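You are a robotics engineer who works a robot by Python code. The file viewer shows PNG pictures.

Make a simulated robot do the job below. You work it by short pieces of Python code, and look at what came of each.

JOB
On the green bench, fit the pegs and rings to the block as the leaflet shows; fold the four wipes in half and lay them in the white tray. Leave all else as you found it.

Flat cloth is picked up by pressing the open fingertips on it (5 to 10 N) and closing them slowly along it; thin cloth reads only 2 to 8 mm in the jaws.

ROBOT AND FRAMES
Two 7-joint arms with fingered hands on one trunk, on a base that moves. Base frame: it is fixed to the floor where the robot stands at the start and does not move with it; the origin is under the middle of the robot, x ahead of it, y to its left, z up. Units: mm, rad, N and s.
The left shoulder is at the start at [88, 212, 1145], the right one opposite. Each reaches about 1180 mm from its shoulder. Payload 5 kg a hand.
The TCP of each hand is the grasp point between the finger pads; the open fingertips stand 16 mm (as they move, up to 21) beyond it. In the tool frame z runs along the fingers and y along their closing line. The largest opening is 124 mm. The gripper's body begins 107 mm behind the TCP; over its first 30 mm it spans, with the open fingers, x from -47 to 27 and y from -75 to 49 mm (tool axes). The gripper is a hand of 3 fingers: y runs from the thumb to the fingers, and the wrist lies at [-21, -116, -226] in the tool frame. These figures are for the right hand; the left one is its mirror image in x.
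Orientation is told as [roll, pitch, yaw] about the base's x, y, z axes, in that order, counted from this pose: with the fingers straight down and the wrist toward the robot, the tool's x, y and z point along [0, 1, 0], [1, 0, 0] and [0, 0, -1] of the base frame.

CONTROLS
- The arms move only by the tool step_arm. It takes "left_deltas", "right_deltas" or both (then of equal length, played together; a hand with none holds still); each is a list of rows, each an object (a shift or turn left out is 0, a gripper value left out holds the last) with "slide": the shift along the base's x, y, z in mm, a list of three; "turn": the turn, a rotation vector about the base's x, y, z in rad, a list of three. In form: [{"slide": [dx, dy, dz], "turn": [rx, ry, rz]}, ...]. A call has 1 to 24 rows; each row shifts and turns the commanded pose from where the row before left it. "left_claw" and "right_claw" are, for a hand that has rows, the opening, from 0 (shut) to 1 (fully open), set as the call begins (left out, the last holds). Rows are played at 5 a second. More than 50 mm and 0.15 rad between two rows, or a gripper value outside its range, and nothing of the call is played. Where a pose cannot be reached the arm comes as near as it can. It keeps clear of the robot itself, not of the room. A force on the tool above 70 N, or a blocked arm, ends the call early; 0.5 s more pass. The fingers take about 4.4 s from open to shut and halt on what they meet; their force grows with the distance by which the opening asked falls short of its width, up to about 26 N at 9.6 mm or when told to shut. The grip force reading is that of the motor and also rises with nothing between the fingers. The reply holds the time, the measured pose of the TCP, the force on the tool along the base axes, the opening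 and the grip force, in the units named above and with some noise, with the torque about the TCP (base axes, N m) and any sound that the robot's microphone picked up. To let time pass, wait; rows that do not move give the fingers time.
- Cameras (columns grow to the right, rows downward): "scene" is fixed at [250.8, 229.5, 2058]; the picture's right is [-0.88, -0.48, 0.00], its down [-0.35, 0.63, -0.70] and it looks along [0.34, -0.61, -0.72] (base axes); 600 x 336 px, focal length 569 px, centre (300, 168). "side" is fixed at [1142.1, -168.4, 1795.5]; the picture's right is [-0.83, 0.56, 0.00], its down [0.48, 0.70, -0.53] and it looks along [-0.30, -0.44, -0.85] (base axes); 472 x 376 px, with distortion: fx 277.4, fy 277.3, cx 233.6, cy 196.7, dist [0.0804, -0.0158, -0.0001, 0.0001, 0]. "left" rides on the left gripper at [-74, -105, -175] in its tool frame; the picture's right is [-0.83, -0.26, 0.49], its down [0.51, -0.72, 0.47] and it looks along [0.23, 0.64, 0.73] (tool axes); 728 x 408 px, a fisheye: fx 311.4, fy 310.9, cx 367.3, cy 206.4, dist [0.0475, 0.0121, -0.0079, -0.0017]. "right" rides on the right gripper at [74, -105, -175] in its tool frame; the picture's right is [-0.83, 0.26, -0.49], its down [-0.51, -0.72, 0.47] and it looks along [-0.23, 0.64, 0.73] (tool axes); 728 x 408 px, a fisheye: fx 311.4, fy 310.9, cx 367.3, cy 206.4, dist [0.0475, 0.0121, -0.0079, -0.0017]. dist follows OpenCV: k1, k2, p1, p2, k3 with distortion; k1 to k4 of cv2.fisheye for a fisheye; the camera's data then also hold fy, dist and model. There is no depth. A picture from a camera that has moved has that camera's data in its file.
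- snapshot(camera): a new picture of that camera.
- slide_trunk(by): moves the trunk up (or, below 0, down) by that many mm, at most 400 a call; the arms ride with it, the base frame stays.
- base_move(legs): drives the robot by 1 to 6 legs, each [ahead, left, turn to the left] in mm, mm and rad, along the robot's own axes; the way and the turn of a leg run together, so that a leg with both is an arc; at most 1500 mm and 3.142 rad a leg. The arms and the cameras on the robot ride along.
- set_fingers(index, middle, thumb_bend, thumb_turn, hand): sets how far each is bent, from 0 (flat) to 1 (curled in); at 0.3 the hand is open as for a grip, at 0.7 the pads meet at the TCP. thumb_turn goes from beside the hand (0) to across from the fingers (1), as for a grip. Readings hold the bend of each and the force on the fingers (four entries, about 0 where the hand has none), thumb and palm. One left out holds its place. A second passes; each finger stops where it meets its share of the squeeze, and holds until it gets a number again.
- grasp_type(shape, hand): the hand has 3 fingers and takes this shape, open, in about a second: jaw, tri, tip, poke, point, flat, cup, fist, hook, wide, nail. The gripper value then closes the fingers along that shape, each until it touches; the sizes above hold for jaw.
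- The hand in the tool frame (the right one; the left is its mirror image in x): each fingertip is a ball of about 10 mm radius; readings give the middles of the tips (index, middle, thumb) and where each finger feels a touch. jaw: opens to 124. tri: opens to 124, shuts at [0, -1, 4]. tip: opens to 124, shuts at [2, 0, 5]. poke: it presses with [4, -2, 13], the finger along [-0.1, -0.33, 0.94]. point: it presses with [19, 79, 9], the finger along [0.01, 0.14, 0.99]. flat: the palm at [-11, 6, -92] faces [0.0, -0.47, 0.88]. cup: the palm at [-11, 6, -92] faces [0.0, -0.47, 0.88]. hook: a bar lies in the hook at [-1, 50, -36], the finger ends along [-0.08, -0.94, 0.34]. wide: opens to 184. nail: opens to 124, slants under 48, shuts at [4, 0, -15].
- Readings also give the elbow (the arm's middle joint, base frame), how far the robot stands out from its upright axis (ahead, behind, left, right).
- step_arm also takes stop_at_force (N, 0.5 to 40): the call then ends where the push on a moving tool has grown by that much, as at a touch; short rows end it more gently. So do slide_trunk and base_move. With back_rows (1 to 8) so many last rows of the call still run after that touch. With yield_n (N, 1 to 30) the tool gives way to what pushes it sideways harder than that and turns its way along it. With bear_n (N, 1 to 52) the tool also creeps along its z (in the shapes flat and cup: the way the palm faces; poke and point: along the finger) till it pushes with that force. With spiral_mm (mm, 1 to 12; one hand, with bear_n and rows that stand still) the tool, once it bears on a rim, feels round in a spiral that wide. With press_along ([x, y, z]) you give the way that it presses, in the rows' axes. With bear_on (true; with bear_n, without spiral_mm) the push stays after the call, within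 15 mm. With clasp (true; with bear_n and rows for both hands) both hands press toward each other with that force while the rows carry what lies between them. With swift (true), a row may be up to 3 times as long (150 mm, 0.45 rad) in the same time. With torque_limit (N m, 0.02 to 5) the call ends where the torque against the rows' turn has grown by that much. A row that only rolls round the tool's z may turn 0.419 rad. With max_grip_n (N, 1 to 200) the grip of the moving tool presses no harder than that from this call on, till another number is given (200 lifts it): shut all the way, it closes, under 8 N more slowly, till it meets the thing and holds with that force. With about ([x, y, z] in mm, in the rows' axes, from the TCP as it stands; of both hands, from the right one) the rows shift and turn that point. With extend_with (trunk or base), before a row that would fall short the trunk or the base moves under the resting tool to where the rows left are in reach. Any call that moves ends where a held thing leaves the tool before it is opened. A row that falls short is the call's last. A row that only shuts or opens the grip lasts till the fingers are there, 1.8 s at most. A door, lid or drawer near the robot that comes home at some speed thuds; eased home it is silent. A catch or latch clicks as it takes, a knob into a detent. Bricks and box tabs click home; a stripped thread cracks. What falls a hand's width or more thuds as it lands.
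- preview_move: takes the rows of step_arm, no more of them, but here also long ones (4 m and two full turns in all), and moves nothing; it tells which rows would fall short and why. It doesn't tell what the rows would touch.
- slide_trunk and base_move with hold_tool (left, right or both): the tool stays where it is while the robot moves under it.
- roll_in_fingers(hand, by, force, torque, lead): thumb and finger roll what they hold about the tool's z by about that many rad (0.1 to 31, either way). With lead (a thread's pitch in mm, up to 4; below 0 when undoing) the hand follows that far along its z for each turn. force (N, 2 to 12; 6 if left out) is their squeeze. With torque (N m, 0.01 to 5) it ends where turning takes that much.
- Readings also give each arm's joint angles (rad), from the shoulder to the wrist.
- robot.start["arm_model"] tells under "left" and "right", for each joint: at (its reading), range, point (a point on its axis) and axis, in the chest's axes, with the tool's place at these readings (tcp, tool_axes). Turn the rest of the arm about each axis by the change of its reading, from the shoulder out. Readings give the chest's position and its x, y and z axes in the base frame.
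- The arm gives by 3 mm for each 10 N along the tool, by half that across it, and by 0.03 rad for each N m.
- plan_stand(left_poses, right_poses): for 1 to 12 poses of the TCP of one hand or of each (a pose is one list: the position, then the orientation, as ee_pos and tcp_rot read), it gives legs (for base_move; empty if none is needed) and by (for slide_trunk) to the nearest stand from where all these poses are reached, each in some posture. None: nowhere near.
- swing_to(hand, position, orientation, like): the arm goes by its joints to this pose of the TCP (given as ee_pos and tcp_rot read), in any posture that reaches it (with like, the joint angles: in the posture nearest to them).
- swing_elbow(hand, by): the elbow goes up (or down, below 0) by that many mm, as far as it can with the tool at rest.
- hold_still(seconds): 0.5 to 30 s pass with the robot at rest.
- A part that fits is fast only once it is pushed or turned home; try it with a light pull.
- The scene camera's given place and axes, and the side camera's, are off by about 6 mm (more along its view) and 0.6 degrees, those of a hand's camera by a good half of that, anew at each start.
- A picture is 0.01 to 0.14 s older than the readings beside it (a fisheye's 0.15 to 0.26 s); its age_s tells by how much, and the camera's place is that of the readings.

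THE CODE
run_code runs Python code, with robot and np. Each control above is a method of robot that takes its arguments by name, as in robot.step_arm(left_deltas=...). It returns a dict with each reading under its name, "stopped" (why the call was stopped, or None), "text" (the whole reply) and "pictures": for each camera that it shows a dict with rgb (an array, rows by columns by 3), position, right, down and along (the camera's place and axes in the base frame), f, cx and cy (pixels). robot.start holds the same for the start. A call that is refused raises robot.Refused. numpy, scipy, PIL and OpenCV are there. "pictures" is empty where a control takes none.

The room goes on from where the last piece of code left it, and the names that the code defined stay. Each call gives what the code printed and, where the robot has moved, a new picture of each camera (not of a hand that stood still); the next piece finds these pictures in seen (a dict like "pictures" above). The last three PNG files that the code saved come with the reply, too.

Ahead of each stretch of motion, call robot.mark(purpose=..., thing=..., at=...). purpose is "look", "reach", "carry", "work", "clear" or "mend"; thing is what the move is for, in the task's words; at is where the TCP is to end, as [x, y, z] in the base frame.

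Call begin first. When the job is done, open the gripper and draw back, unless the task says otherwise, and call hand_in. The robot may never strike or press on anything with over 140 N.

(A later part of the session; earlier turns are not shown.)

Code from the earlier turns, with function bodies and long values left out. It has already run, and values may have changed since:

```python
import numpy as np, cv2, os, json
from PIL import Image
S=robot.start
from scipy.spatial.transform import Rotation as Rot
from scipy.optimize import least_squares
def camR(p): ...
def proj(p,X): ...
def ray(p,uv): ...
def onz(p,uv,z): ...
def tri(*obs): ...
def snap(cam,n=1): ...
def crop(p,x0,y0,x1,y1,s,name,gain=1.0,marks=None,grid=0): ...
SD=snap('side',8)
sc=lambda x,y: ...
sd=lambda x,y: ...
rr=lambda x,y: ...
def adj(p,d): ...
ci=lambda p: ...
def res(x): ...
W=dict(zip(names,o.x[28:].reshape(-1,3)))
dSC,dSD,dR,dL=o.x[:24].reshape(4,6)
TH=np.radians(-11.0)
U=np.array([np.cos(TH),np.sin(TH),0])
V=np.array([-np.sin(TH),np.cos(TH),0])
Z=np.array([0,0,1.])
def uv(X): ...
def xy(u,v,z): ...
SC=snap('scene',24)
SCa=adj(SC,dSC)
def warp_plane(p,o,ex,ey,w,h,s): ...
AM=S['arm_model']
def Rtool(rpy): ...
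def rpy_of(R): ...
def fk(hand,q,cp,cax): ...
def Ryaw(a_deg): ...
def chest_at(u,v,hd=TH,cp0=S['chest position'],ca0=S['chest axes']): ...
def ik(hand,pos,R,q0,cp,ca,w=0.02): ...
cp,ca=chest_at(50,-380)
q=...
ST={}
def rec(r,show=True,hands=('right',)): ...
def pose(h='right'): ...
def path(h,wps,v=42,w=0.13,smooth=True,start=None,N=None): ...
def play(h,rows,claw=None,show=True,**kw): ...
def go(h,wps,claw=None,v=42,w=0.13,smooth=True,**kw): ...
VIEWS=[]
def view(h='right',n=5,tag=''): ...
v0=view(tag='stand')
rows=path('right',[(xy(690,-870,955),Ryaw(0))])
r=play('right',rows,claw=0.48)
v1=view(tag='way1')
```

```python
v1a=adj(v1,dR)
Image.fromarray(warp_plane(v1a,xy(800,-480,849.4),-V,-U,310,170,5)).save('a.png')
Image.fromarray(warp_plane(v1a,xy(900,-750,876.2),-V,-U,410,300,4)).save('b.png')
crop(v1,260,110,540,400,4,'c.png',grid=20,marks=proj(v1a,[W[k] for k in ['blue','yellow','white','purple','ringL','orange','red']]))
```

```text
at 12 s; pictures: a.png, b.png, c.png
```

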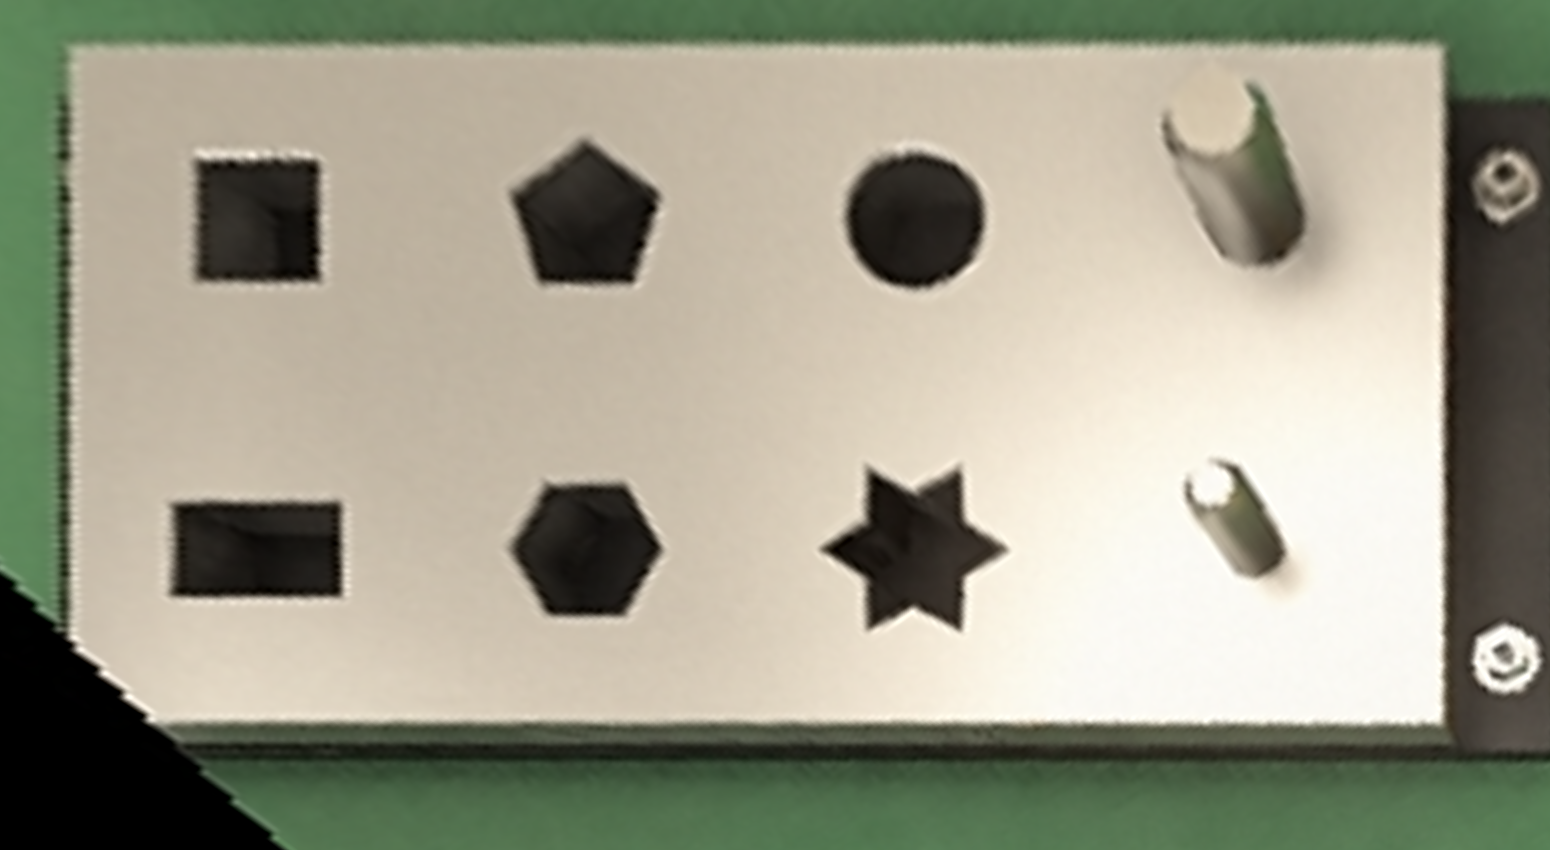

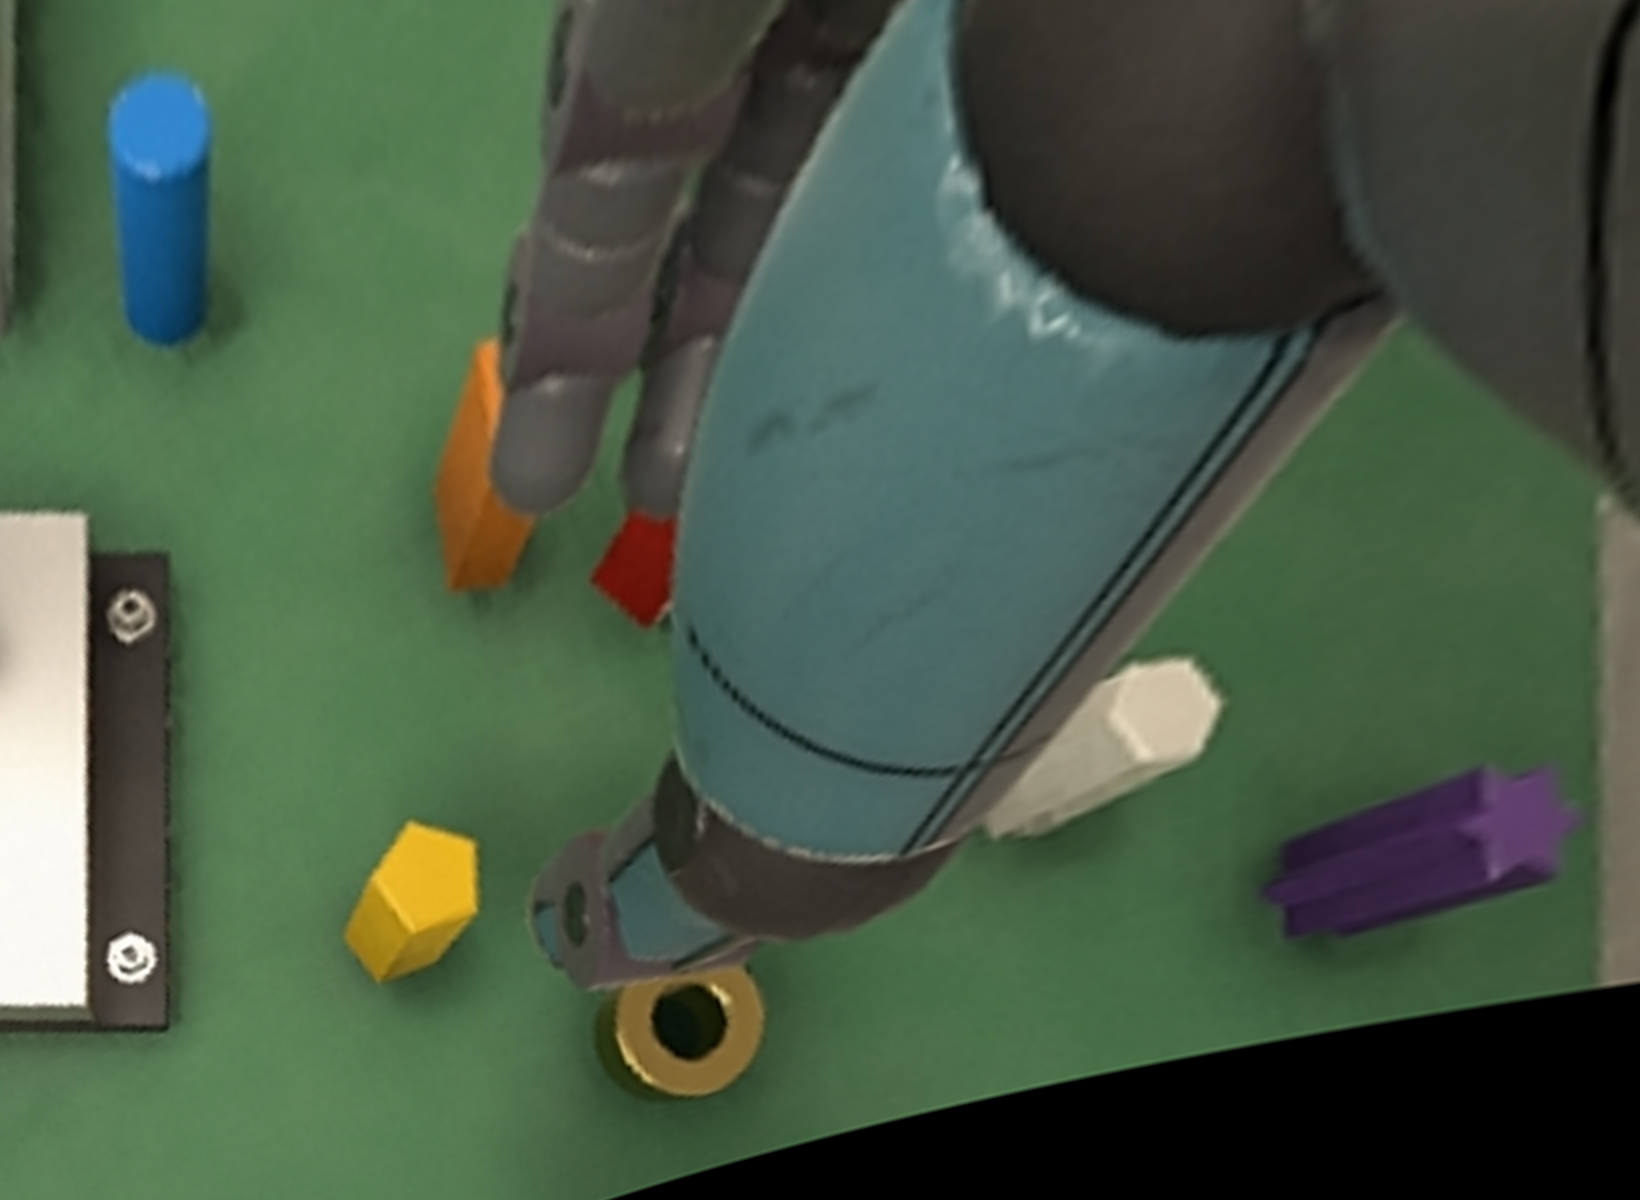

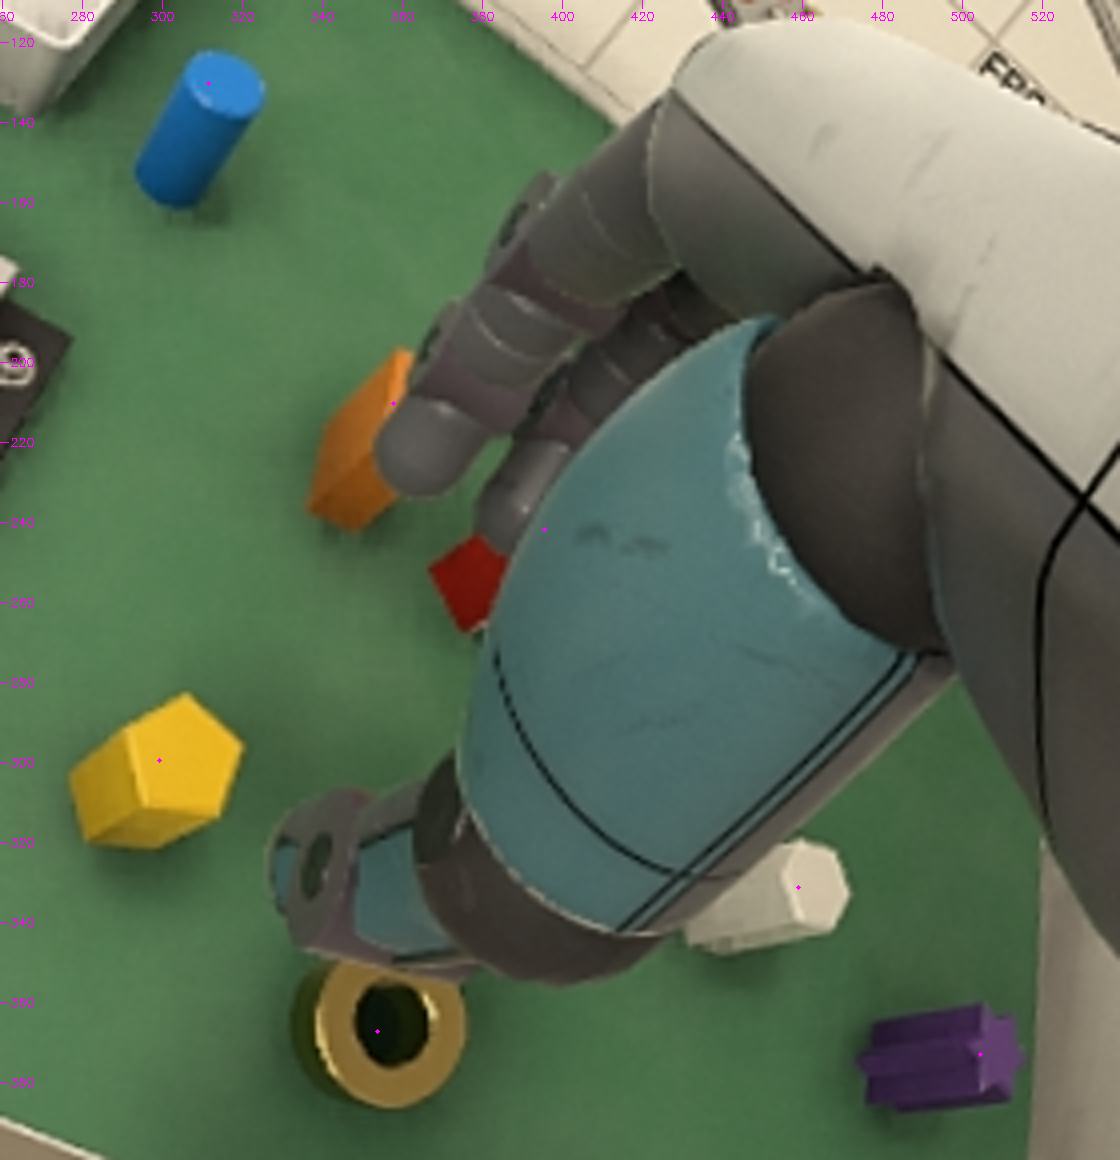

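```python
from scipy.ndimage import map_coordinates, gaussian_filter1d
def ngon(n,R,a0): a=np.radians(a0)+np.arange(n)*2*np.pi/n; return np.c_[R*np.cos(a),R*np.sin(a)]
def shape(k,s):
    if k=='sq': return np.array([[1,1],[-1,1],[-1,-1],[1,-1]])*s[0]/2
    if k=='rect': return np.array([[1,1],[-1,1],[-1,-1],[1,-1]])*np.array([s[0],s[1]])/2
    if k=='pent': return ngon(5,s[0],0)
    if k=='hex': return ngon(6,s[0],30)
    if k=='round': return ngon(32,s[0]/2,0)
    if k=='star':
        P=ngon(12,1,30); P[0::2]*=s[0]; P[1::2]*=s[1]; return P
HS=dict(sq=[25.],rect=[19.,34.],pent=[16.],hex=[15.3],round=[27.5],star=[19.,11.])
HC=dict(sq=(33,99),rect=(-33,99),pent=(33,33),hex=(-33,33),round=(33,-33),star=(-33,-33),postL=(33,-99),postS=(-33,-99))
def poly_samples(P,fr):
    Q=np.roll(P,-1,0); return np.concatenate([P+(Q-P)*f for f in fr]),np.concatenate([(Q-P)/np.linalg.norm(Q-P,axis=1)[:,None]]*len(fr))
BW=[136.,276.]
def block_pts(HS,BW,skip=()):
    X=[];T=[];L=[]
    for k,s in HS.items():
        if k in skip: continue
        fr={'round':[.5],'star':[.35,.5,.65]}.get(k,[.2,.35,.5,.65,.8])
        x,t=poly_samples(shape(k,s),fr); X.append(x+HC[k]); T.append(t); L+=[k]*len(x)
    x,t=poly_samples(shape('rect',BW),np.linspace(.04,.96,24)); X.append(x); T.append(t); L+=['out']*len(x)
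    X=np.concatenate(X);T=np.concatenate(T); return np.c_[X,np.zeros(len(X))],np.c_[T,np.zeros(len(X))],np.array(L)
def profiles(im,q,n,ts):
    g=q[:,None,:]+n[:,None,:]*ts[None,:,None]
    return np.stack([map_coordinates(im[...,c],[g[...,1],g[...,0]],order=1,mode='nearest') for c in range(3)],-1)
def img_normals(p,X,T):
    q=proj(p,X); t=proj(p,X+.2*T)-q; t/=np.linalg.norm(t,axis=1)[:,None]; return q,np.c_[t[:,1],-t[:,0]]
def peak(g,ts):
    i=np.clip(g.argmax(1),1,len(ts)-2); a=np.arange(len(g)); w=4
    out=np.zeros(len(g))
    for j in a:
        s=slice(max(i[j]-w,0),i[j]+w+1); ww=np.maximum(g[j,s]-.5*g[j,i[j]],0); out[j]=(ww*ts[s]).sum()/max(ww.sum(),1e-9)
    return out,g[a,i],(i>1)&(i<len(ts)-2)
def blockT(b): # b: u,v,z,yaw(deg)
    return xy(b[0],b[1],b[2]),Rot.from_euler('z',TH+np.radians(b[3])).as_matrix()
def block_obs(p,b,rng=2.5,skip=()):
    o,R=blockT(b); X,T,L=block_pts(HS,BW,skip); Xw=X@R.T+o; Tw=T@R.T
    q,n=img_normals(p,Xw,Tw)
    out=np.c_[T[:,1],-T[:,0],T[:,2]]@R.T; sg=np.sign(((proj(p,Xw+.3*out)-q)*n).sum(1)); n=n*sg[:,None]
    n[L=='out']*=-1   # n points to the bright top face
    ts=np.arange(-rng,rng+.01,.25); pr=profiles(p['rgb'],q,n,ts); I=pr[...,0]*.5+pr[...,2]*.5
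    g=np.gradient(gaussian_filter1d(I,1.5,axis=1),axis=1)*4; d,gm,ok=peak(g,ts)
    qo=q+n*d[:,None]; s2=profiles(p['rgb'],qo,n,np.array([-1.8,1.8])); din,dout=s2[:,0],s2[:,1]
    H,Wd=p['rgb'].shape[:2]
    ok&=(gm>20)&(q[:,0]>3)&(q[:,0]<Wd-4)&(q[:,1]>3)&(q[:,1]<H-4)&(dout.min(1)>120)&(np.ptp(dout,axis=1)<55)
    ok&=np.where(L=='out',True,(din.max(1)<95)&(np.ptp(din,axis=1)<25))
    if p.get('model')=='fisheye': ok&=np.hypot(q[:,0]-p['cx'],q[:,1]-p['cy'])<352
    return ok,qo,n,L
def fit_block_cam(p,b,d0=None,skip=(),rngs=(5,3,2),show=True):
    d=np.zeros(6) if d0 is None else np.array(d0); o,R=blockT(b); X,T,L=block_pts(HS,BW,skip); Xw=X@R.T+o
    for rng in rngs:
        ok,qo,n,L=block_obs(adj(p,d),b,rng,skip); wt=np.where(L=='out',.5,1)[ok]
        f=lambda d:np.r_[((proj(adj(p,d),Xw[ok])-qo[ok])*n[ok]).sum(1)*wt/.15,d[:3]/10,d[3:]/.02]
        s=least_squares(f,d,loss='cauchy',x_scale=[1,1,1,.003,.003,.003]); d=s.x
    if show: print('blockfit n',ok.sum(),'rms px',np.sqrt(np.median(s.fun[:-6]**2))*.15*1.48,'d',d[:3],d[3:]*1000)
    return d,(ok,qo,n,L)
B=np.array([723.,-630.2,849.4,0.])
for it in range(2):
    d1,(ok,qo,n,L)=fit_block_cam(v1,B,dR)
    keys=list(HS); x0=np.r_[d1,np.concatenate([HS[k] for k in keys]),BW]
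    def unpack(x):
        i=6;hs={}
        for k in keys: hs[k]=list(x[i:i+len(HS[k])]); i+=len(HS[k])
        return hs,list(x[i:])
    o_,R_=blockT(B)
    def f(x):
        hs,bw=unpack(x); X,T,L=block_pts(hs,bw); return ((proj(adj(v1,x[:6]),(X@R_.T+o_)[ok])-qo[ok])*n[ok]).sum(1)/.15
    s=least_squares(f,x0,loss='cauchy',x_scale='jac'); HS,BW=unpack(s.x); print({k:np.round(v,2) for k,v in HS.items()},np.round(BW,2),s.x[:6],np.std(s.fun)*.15)
crop(v1,0,55,290,310,5,'a.png',marks=qo[ok])
print(dR)
```

```text
blockfit n 246 rms px 0.21990553534338345 d [2.784 3.055 5.054] [-2.399 -0.5   -2.151]
{'sq': array([24.43]), 'rect': array([18.89, 33.67]), 'pent': array([15.83]), 'hex': array([15.22]), 'round': array([27.7]), 'star': array([18.86, 11.37])} [135.46 277.35] [ 3.651  1.573  4.797  0.002  0.001 -0.   ] 0.28811350171314754
blockfit n 246 rms px 0.1088092273495534 d [3.611 1.748 4.824] [ 1.847  0.831 -0.743]
{'sq': array([24.49]), 'rect': array([18.87, 33.68]), 'pent': array([15.82]), 'hex': array([15.23]), 'round': array([27.71]), 'star': array([18.88, 11.34])} [135.44 277.35] [ 3.679  1.506  4.837  0.002  0.001 -0.   ] 0.288638432192144
[ 2.213  0.811  2.972  0.003 -0.006  0.002]
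at 12 s; pictures: a.png
```

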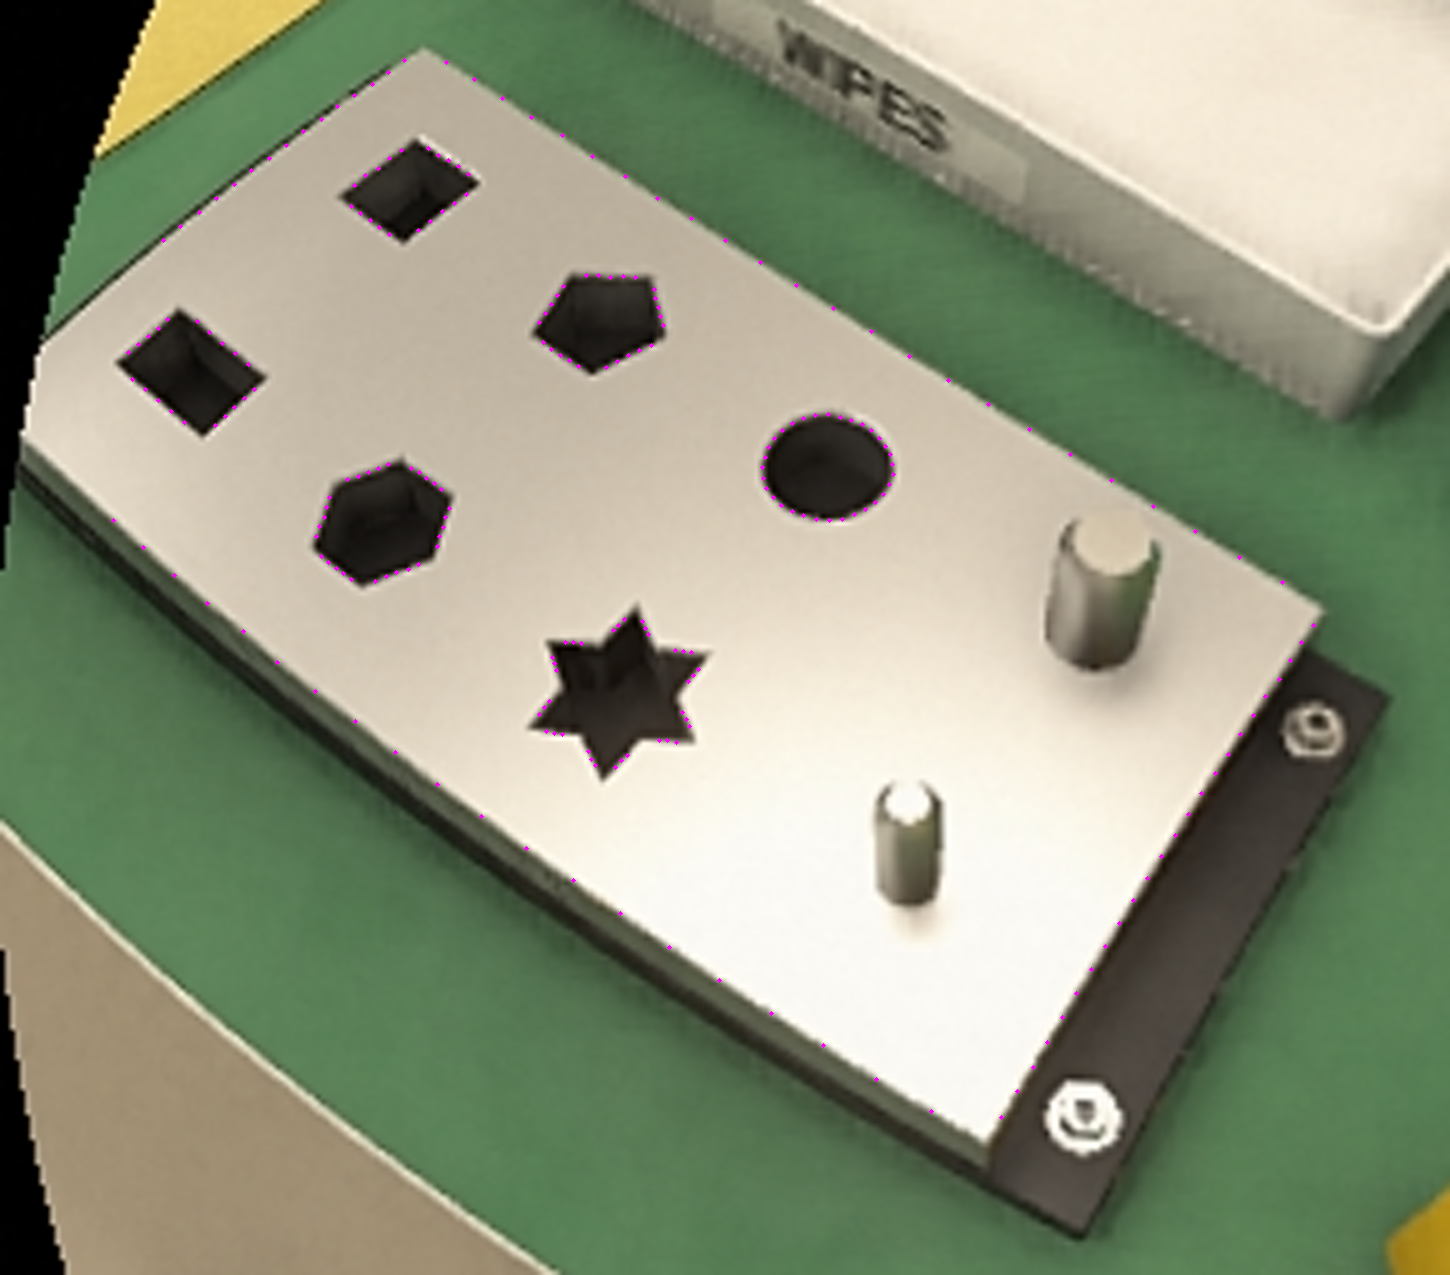

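```python
PK=dict(blue='round',yellow='pent',red='sq',purple='star',white='hex',orange='rect')
PS=dict(blue=[26.],yellow=[14.8],red=[23.],purple=[17.,10.4],white=[14.3],orange=[17.5,32.])
PH=50.; CH=1.0
def hsv(c): return cv2.cvtColor(np.clip(c,0,255).astype(np.float32).reshape(-1,1,3)/255,cv2.COLOR_RGB2HSV).reshape(-1,3)
def is_col(nm,c):
    h,s,v=hsv(c).T
    if nm=='blue': return (h>195)&(h<230)&(s>.6)
    if nm=='yellow': return (h>36)&(h<58)&(s>.65)
    if nm=='red': return ((h<14)|(h>345))&(s>.6)
    if nm=='orange': return (h>15)&(h<36)&(s>.62)
    if nm=='purple': return (h>255)&(h<310)&(s>.3)
    if nm=='white': return (s<.28)&(v>.45)
    if nm=='brass': return (h>25)&(h<85)&(s>.4)
def is_bg(c):
    h,s,v=hsv(c).T
    return ((h>95)&(h<160)&(s>.2))|((s<.25)&(v>.56))
def inset(P,c):
    e=np.roll(P,-1,0)-P; n=np.c_[e[:,1],-e[:,0]]/np.linalg.norm(e,axis=1)[:,None]; m=np.roll(n,1,0)
    return P-c*(n+m)/(1+(n*m).sum(1))[:,None]
def peg_geom(k,s,H,ch):
    P=shape(k,s); Pi=inset(P,ch); rings=[np.c_[Pi,0*P[:,0]],np.c_[P,0*P[:,0]+ch],np.c_[P,0*P[:,0]+H-ch],np.c_[Pi,0*P[:,0]+H]]
    fr={'round':[.5],'star':[.3,.5,.7]}.get(k,[.15,.3,.43,.57,.7,.85]); X=[];T=[]
    for r in rings:
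        x,t=poly_samples(r,fr); X.append(x);T.append(t)
    for z in np.linspace(.06,.94,14): X.append(np.c_[P,0*P[:,0]+z*H]); T.append(np.tile([0,0,1.],(len(P),1)))
    return np.concatenate(X),np.concatenate(T),rings
def peg_mask(p,rings,o,R,ss=12):
    Q=[proj(p,r@R.T+o) for r in rings]; mn=np.floor(np.concatenate(Q).min(0))-3; mx=np.concatenate(Q).max(0)+3
    M=np.zeros((int((mx[1]-mn[1])*ss),int((mx[0]-mn[0])*ss)),np.uint8); f=lambda a:np.round((a-mn)*ss).astype(np.int32)
    for q in Q: cv2.fillPoly(M,[f(q)],1)
    n=len(Q[0])
    for a,b in zip(rings[:-1],rings[1:]):
        st=np.linspace(0,1,6 if b[0,2]-a[0,2]>5 else 2); QQ=[proj(p,(a+(b-a)*t)@R.T+o) for t in st]
        for qa,qb in zip(QQ[:-1],QQ[1:]):
            for i in range(n): cv2.fillPoly(M,[f(np.array([qa[i],qa[(i+1)%n],qb[(i+1)%n],qb[i]]))],1)
    def inside(q):
        a=f(q); return M[np.clip(a[:,1],0,M.shape[0]-1),np.clip(a[:,0],0,M.shape[1]-1)]>0
    return inside
def peg_obs(p,nm,o,R,s,H,ch,rng,bgtest=True):
    X,T,rings=peg_geom(PK[nm],s,H,ch); ins=peg_mask(p,rings,o,R)
    q,n=img_normals(p,X@R.T+o,T@R.T); a,b=ins(q+.17*n),ins(q-.17*n); ok=a!=b; n=np.where(a[:,None],-n,n)
    ts=np.arange(-rng,rng+.01,.25); pr=profiles(p['rgb'],q,n,ts)
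    e=profiles(p['rgb'],q,n,np.array([-rng-.5,rng+.5])); dv=e[:,1]-e[:,0]; dv/=np.linalg.norm(dv,axis=1)[:,None]+1e-9
    I=(pr*dv[:,None,:]).sum(-1); g=np.gradient(gaussian_filter1d(I,1.5,axis=1),axis=1)*4; d,gm,k=peak(g,ts)
    qo=q+n*d[:,None]; e=profiles(p['rgb'],qo,n,np.array([-2,2.]))
    ok&=k&(gm>8)&is_col(nm,e[:,0])
    if nm!='white': ok&=~is_col(nm,e[:,1])
    if bgtest: ok&=is_bg(e[:,1])
    return ok,qo,n
def pegT(x): # u,v,z(bottom),yaw,tilt about u, tilt about v (deg)
    return xy(*x[:3]),Rot.from_rotvec(np.radians(x[4])*U+np.radians(x[5])*V).as_matrix()@Rot.from_euler('z',TH+np.radians(x[3])).as_matrix()
def fit_peg(views,nm,x0,sig,ssig=1e-3,hsig=1e-3,rngs=(4,3,2,1.5,1.5),wts=None,bgtest=True,show=True,init=None):
    ns=len(PS[nm]); xp=np.r_[x0,PS[nm],PH]; sg=np.r_[sig,[ssig]*ns,hsig]; x=xp.copy(); wts=wts or [1]*len(views)
    if init is not None: x[:6]=init
    for rng in rngs:
        O=[peg_obs(p,nm,*pegT(x),x[6:6+ns],x[-1],CH,rng if p.get('model')=='fisheye' else 1.5,bgtest) for p in views]
        def f(y):
            x=xp+y*sg; o,R=pegT(x); X,T,_=peg_geom(PK[nm],x[6:6+ns],x[-1],CH); Xw=X@R.T+o
            return np.concatenate([((proj(p,Xw[ok])-qo[ok])*n[ok]).sum(1)/.25*w for p,(ok,qo,n),w in zip(views,O,wts)])
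        def g(y):
            r=f(y); c=2. if rng<=2 else 6.
            return np.r_[np.sign(r)*c*np.sqrt(np.log1p((r/c)**2)),y]
        s=least_squares(g,(x-xp)/sg); x=xp+s.x*sg
    sd=np.sqrt(np.diag(np.linalg.inv(s.jac.T@s.jac)))*sg
    if show: print(nm,x.round(2),'sd',sd.round(2),'n',[int(o[0].sum()) for o in O],'rms',round(float(np.sqrt(np.mean(f(s.x)**2))*.25),2))
    return x,O
def draw_peg(p,nm,x,O=None,s=10,half=45,name=None):
    ns=len(PS[nm]); o,R=pegT(x); _,_,rings=peg_geom(PK[nm],x[6:6+ns],x[-1],CH); c=proj(p,o+R[:,2]*25)[0].astype(int)
    x0,y0=max(c[0]-half,0),max(c[1]-half,0); im=crop(p,x0,y0,x0+2*half,y0+2*half,s,None)
    im=np.ascontiguousarray(np.pad(im,((0,2*half*s-im.shape[0]),(0,2*half*s-im.shape[1]),(0,0))))
    f=lambda X:np.round((proj(p,X@R.T+o)-[x0,y0]+.5)*s-.5).astype(np.int32)
    for r in (rings[1],rings[2]): cv2.polylines(im,[f(r)],True,(0,255,255),1)
    if PK[nm]!='round':
        for a,b in zip(f(rings[1]),f(rings[2])): cv2.line(im,tuple(map(int,a)),tuple(map(int,b)),(0,255,255),1)
    if O is not None:
        for q in O[1][O[0]]: cv2.circle(im,tuple(int(a) for a in np.round((q-[x0,y0]+.5)*s-.5)),2,(255,0,255),-1)
    if name: Image.fromarray(im).save(name)
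    return im
d1,_=fit_block_cam(v1,B,s.x[:6]); v1b=adj(v1,d1)
dS2,_=fit_block_cam(SCa,B,rngs=(2.5,2,1.5)); SCb=adj(SCa,dS2)
PEG={}; ims=[]
for nm,a in dict(blue=0,yellow=15,red=42,purple=0,white=8,orange=96).items():
    w=uv(W[nm]); x0=[w[0]+6,w[1]-4,825.8,a,0,0]
    x,O=fit_peg([v1b],nm,x0,[10,10,1e-3,10 if nm!='blue' else 1e-3,1e-3,1e-3],ssig=1,hsig=1)
    PEG[nm]=x; ims.append(draw_peg(v1b,nm,x,O[0],s=7,half=36))
Image.fromarray(np.vstack([np.hstack(ims[:3]),np.hstack(ims[3:])])).save('a.png')
```

```text
blockfit n 246 rms px 0.10818242559982066 d [3.627 1.733 4.861] [ 1.882  0.941 -0.719]
blockfit n 247 rms px 0.18964239156838214 d [-13.335   1.442  -5.332] [-2.755 -5.338  0.484]
blue [ 869.12 -789.58  825.8    -0.     -0.     -0.     24.93   50.01] sd [0.14 0.04 0.   0.   0.   0.   0.1  0.18] n [90] rms 0.14
yellow [ 681.43 -857.56  825.8    19.62    0.     -0.     14.78   49.01] sd [0.1  0.07 0.   0.5  0.   0.   0.06 0.38] n [54] rms 0.09
red [ 787.65 -931.61  825.8    47.78    0.     -0.     22.31   50.  ] sd [0.2  0.21 0.   1.39 0.   0.   0.24 1.  ] n [18] rms 0.09
purple [  694.71 -1128.33   825.8      3.35    -0.       0.      16.81     9.23    50.18] sd [0.09 0.22 0.   0.42 0.   0.   0.07 0.37 0.33] n [67] rms 0.17
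white [  723.08 -1041.12   825.8      4.6      0.      -0.      14.      48.95] sd [0.17 0.22 0.   1.37 0.   0.   0.13 0.31] n [43] rms 0.23
orange [ 800.17 -880.17  825.8    98.06    0.     -0.     17.05   31.67   49.66] sd [0.23 0.17 0.   0.76 0.   0.   0.38 0.43 0.61] n [27] rms 0.08
at 12 s; pictures: a.png
```

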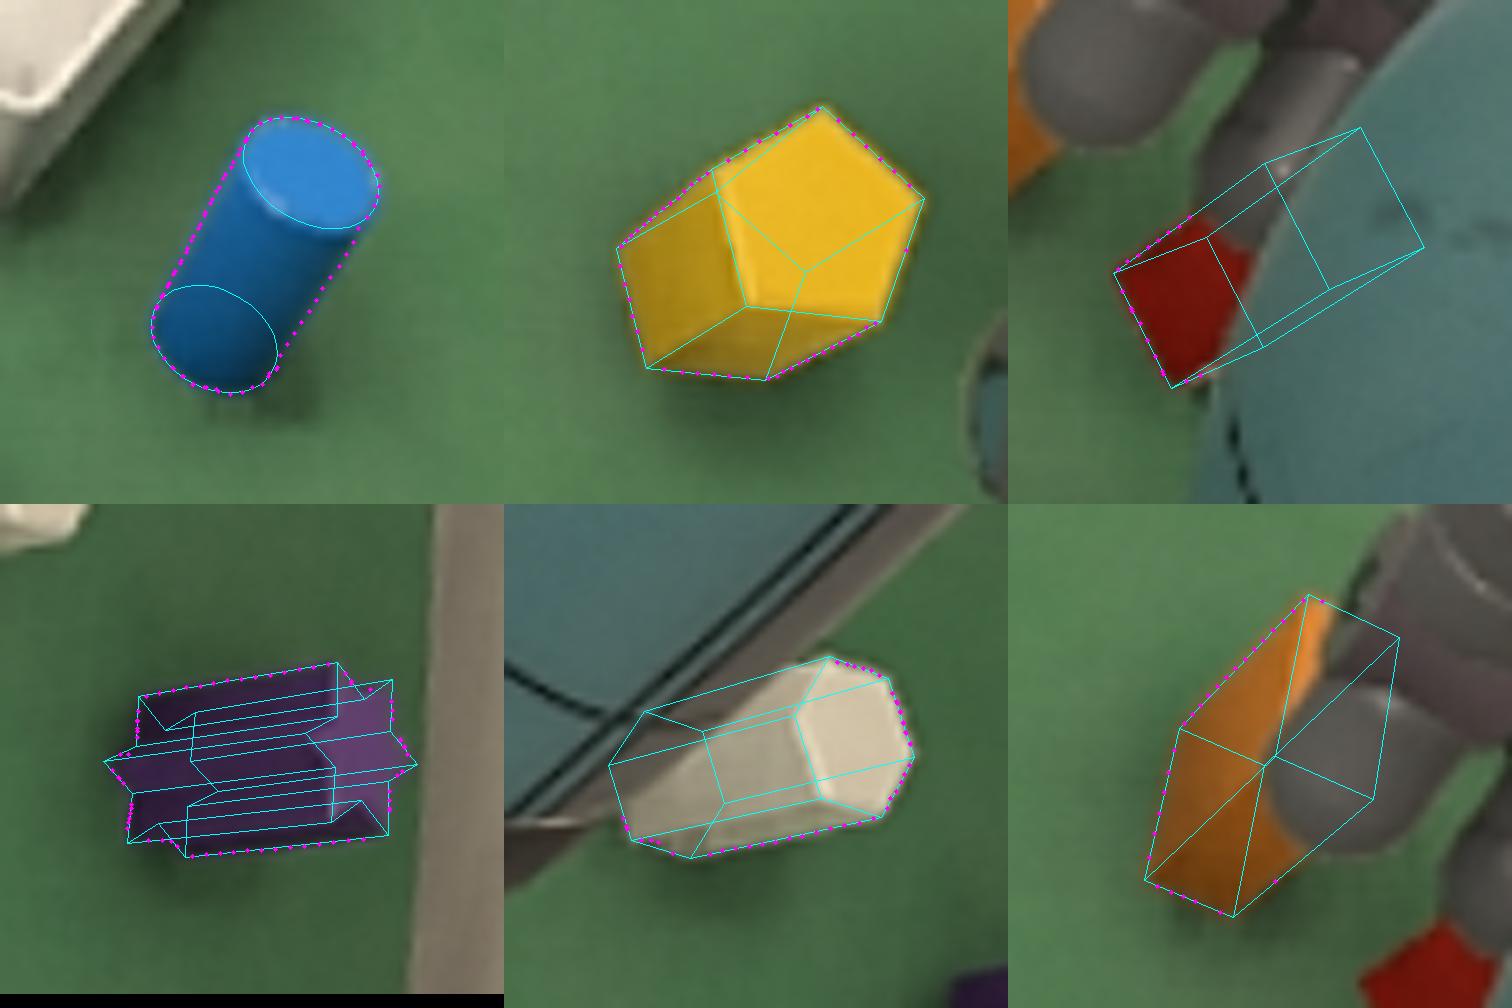

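```python
PS=dict(blue=[25.2],yellow=[14.6],red=[22.4],purple=[16.8,9.7],white=[14.05],orange=[16.9,31.7])
def tips_w(p): return p['tcp']+p['tips']@Rtool(p['rpy']).T
def ball_outline(p,c,r):
    d=c-np.array(p['position']); D=np.linalg.norm(d); d/=D; a=np.cross(d,Z); a/=np.linalg.norm(a); b=np.cross(d,a); t=np.linspace(0,2*np.pi,40,endpoint=False)
    return proj(p,c+r*D/np.sqrt(D*D-r*r)*(np.outer(np.cos(t),a)+np.outer(np.sin(t),b)))
for p,nm in((v0,'a.png'),(v1,'b.png')):
    Rt=Rtool(p['rpy']); print((np.array(p['position'])-p['tcp'])@Rt,camR(p)@Rt)
    crop(p,295,160,435,400,5,nm,gain=1.5,marks=np.concatenate([ball_outline(p,c,10) for c in tips_w(p)]),grid=10)
```

```text
[  74.259 -104.947 -174.452] [[-0.831  0.259 -0.493]
 [-0.505 -0.722  0.472]
 [-0.233  0.641  0.731]]
[  73.903 -105.006 -174.438] [[-0.831  0.261 -0.492]
 [-0.506 -0.721  0.472]
 [-0.232  0.642  0.731]]
at 12 s; pictures: a.png, b.png
```

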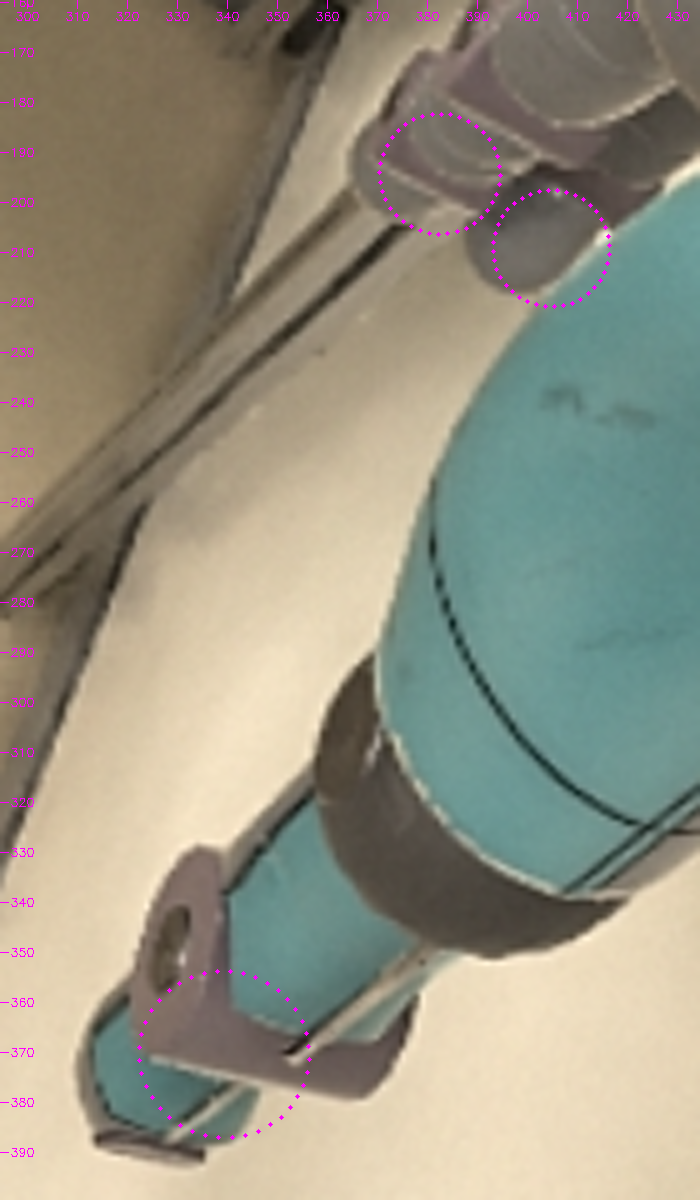

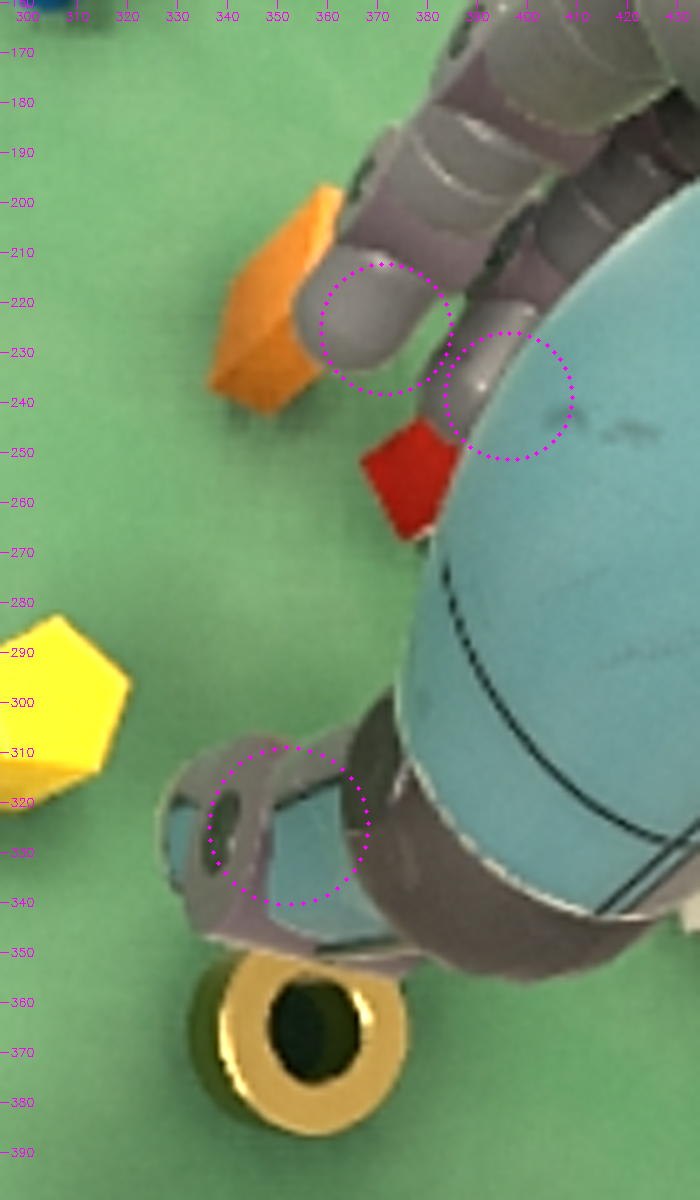

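```python
HE=d1.copy()
def grasp_pose(pu,pv,z,yaw,off=(-3.2,0.7)):
    R=Ryaw(yaw); return xy(pu,pv,z)-R@np.array([off[0],off[1],0]),R
g,R=grasp_pose(*PEG['blue'][:2],871,0)
robot.mark(purpose='reach',thing='blue peg',at=list(g))
r=go('right',[(g+[0,0,55]-25*U,R),(g+[0,0,32],R)])
v2=view(tag='over blue'); d2,ob=fit_block_cam(v2,B,HE)
x,O=fit_peg([adj(v2,HE)],'blue',PEG['blue'][:6],[10,10,1e-3,1e-3,1e-3,1e-3])
x2,O2=fit_peg([adj(v2,d2),v1b],'blue',PEG['blue'][:6],[10,10,10,1e-3,1e-3,1e-3],ssig=1,hsig=1)
draw_peg(adj(v2,HE),'blue',x,O[0],name='a.png',half=60,s=8)
```

```text
t 13.6 stopped None
  right uvz [ 868.6 -785.7  903.2] rpy [ 0.  -0.1  0.4] F [0.1, 0.3, 0.1] w 59.1 g 0.0 elb [ 363. -962. 1272.]
blockfit n 73 rms px 0.16861759133557827 d [6.164 2.702 3.364] [-1.811 -8.676  2.439]
numpy/_core/fromnumeric.py:3860: RuntimeWarning: Mean of empty slice.
  return _methods._mean(a, axis=axis, dtype=dtype,
numpy/_core/_methods.py:144: RuntimeWarning: invalid value encountered in scalar divide
  ret = ret.dtype.type(ret / rcount)
blue [ 869.12 -789.58  825.8    -0.     -0.     -0.     25.2    50.  ] sd [10. 10.  0.  0.  0.  0.  0.  0.] n [0] rms nan
blue [ 869.49 -789.56  825.39   -0.     -0.     -0.     24.94   50.1 ] sd [4.17 0.17 4.45 0.   0.   0.   0.39 0.72] n [0, 90] rms 0.14
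at 14 s; pictures: scene, right, side, a.png
```

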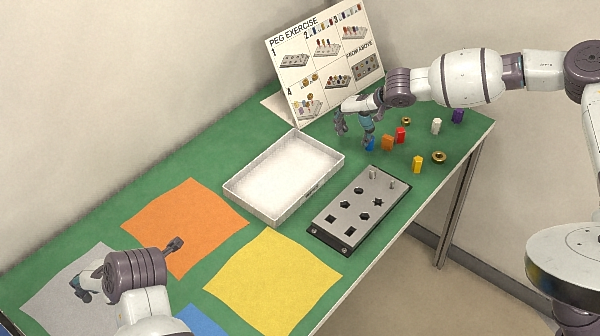

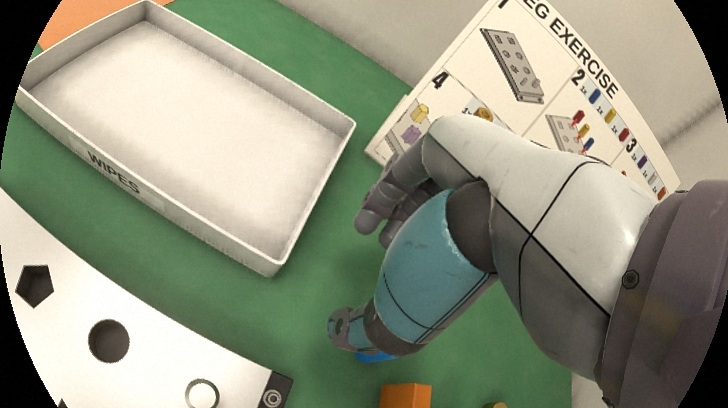

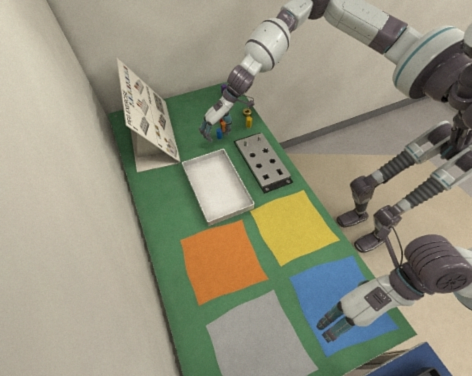

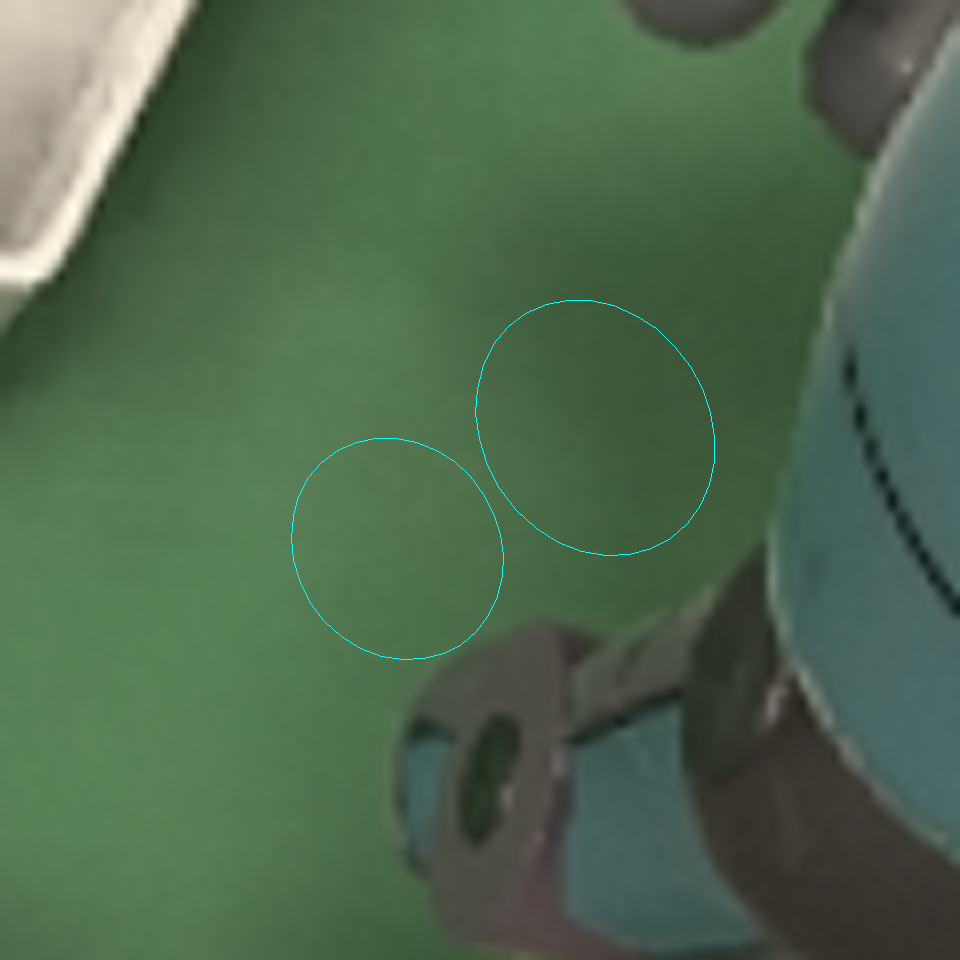

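```python
print(r['text'])
SC2=snap('scene',8); SD2=snap('side',8)
Image.fromarray(np.vstack([crop(SC,325,100,475,185,9,None),crop(SC2,325,100,475,185,9,None)])).save('a.png')
Image.fromarray(np.hstack([crop(SD,190,75,270,160,9,None),crop(SD2,190,75,270,160,9,None)])).save('b.png')
crop(v2,300,280,460,408,7,'c.png',grid=10)
```

```text
clock: 13.6
left_ee_pos: [839.6, -122.9, 1045.7]
left_tcp_rot: [0.0, 0.002, -0.004]
left_contact_force: [0.2, -0.2, -0.2]
left_ft_torque: [0.02, 0.03, 0.02]
left_width: 123.6
left_grip_force: 0.1
left_shape: jaw
left_bend: [0.3, 0.3, 0.3, 0.97]
left_finger forces: [0.1, 0.0, 0.0, 0.0, 0.1, 0.0]
left_fingertips: [[-9.2, 71.3, 3.9], [15.9, 72.2, 5.5], [-0.1, -72.4, 2.3]]
left_joint angles: [1.981, 1.03, -1.063, 1.621, 1.073, -1.443, 0.693]
left_elbow: [397.0, 153.9, 1115.9]
right_ee_pos: [702.7, -937.0, 903.2]
right_tcp_rot: [0.0, -0.002, -0.185]
right_contact_force: [0.1, 0.3, 0.1]
right_ft_torque: [-0.04, 0.01, -0.01]
right_width: 59.1
right_grip_force: 0.0
right_shape: jaw
right_bend: [0.51, 0.51, 0.51, 1.0]
right_finger forces: [0.1, 0.0, 0.1, 0.1, 0.0, 0.0]
right_fingertips: [[8.3, 38.6, 5.4], [-14.5, 38.9, 4.6], [0.3, -40.7, 3.1]]
right_joint angles: [-0.475, 2.201, 0.77, 1.576, 1.445, -0.667, 0.724]
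right_elbow: [172.9, -1014.1, 1271.9]
right joints allow a turn about the tool's z of: [2.269, -2.094]
trunk travel left (down, up): [-337.0, 227.0]
robot x, y, heading: [-71.2, -369.0, -0.192]
stands out: [950.0, 290.0, 700.0, 680.0]
chest position: [-2.7, -384.8, 1156.1]
chest axes: [[0.8215, -0.1597, -0.5474], [0.1909, 0.9816, 0.0001], [0.5374, -0.1045, 0.8368]]
at 14 s; pictures: a.png, b.png, c.png
```

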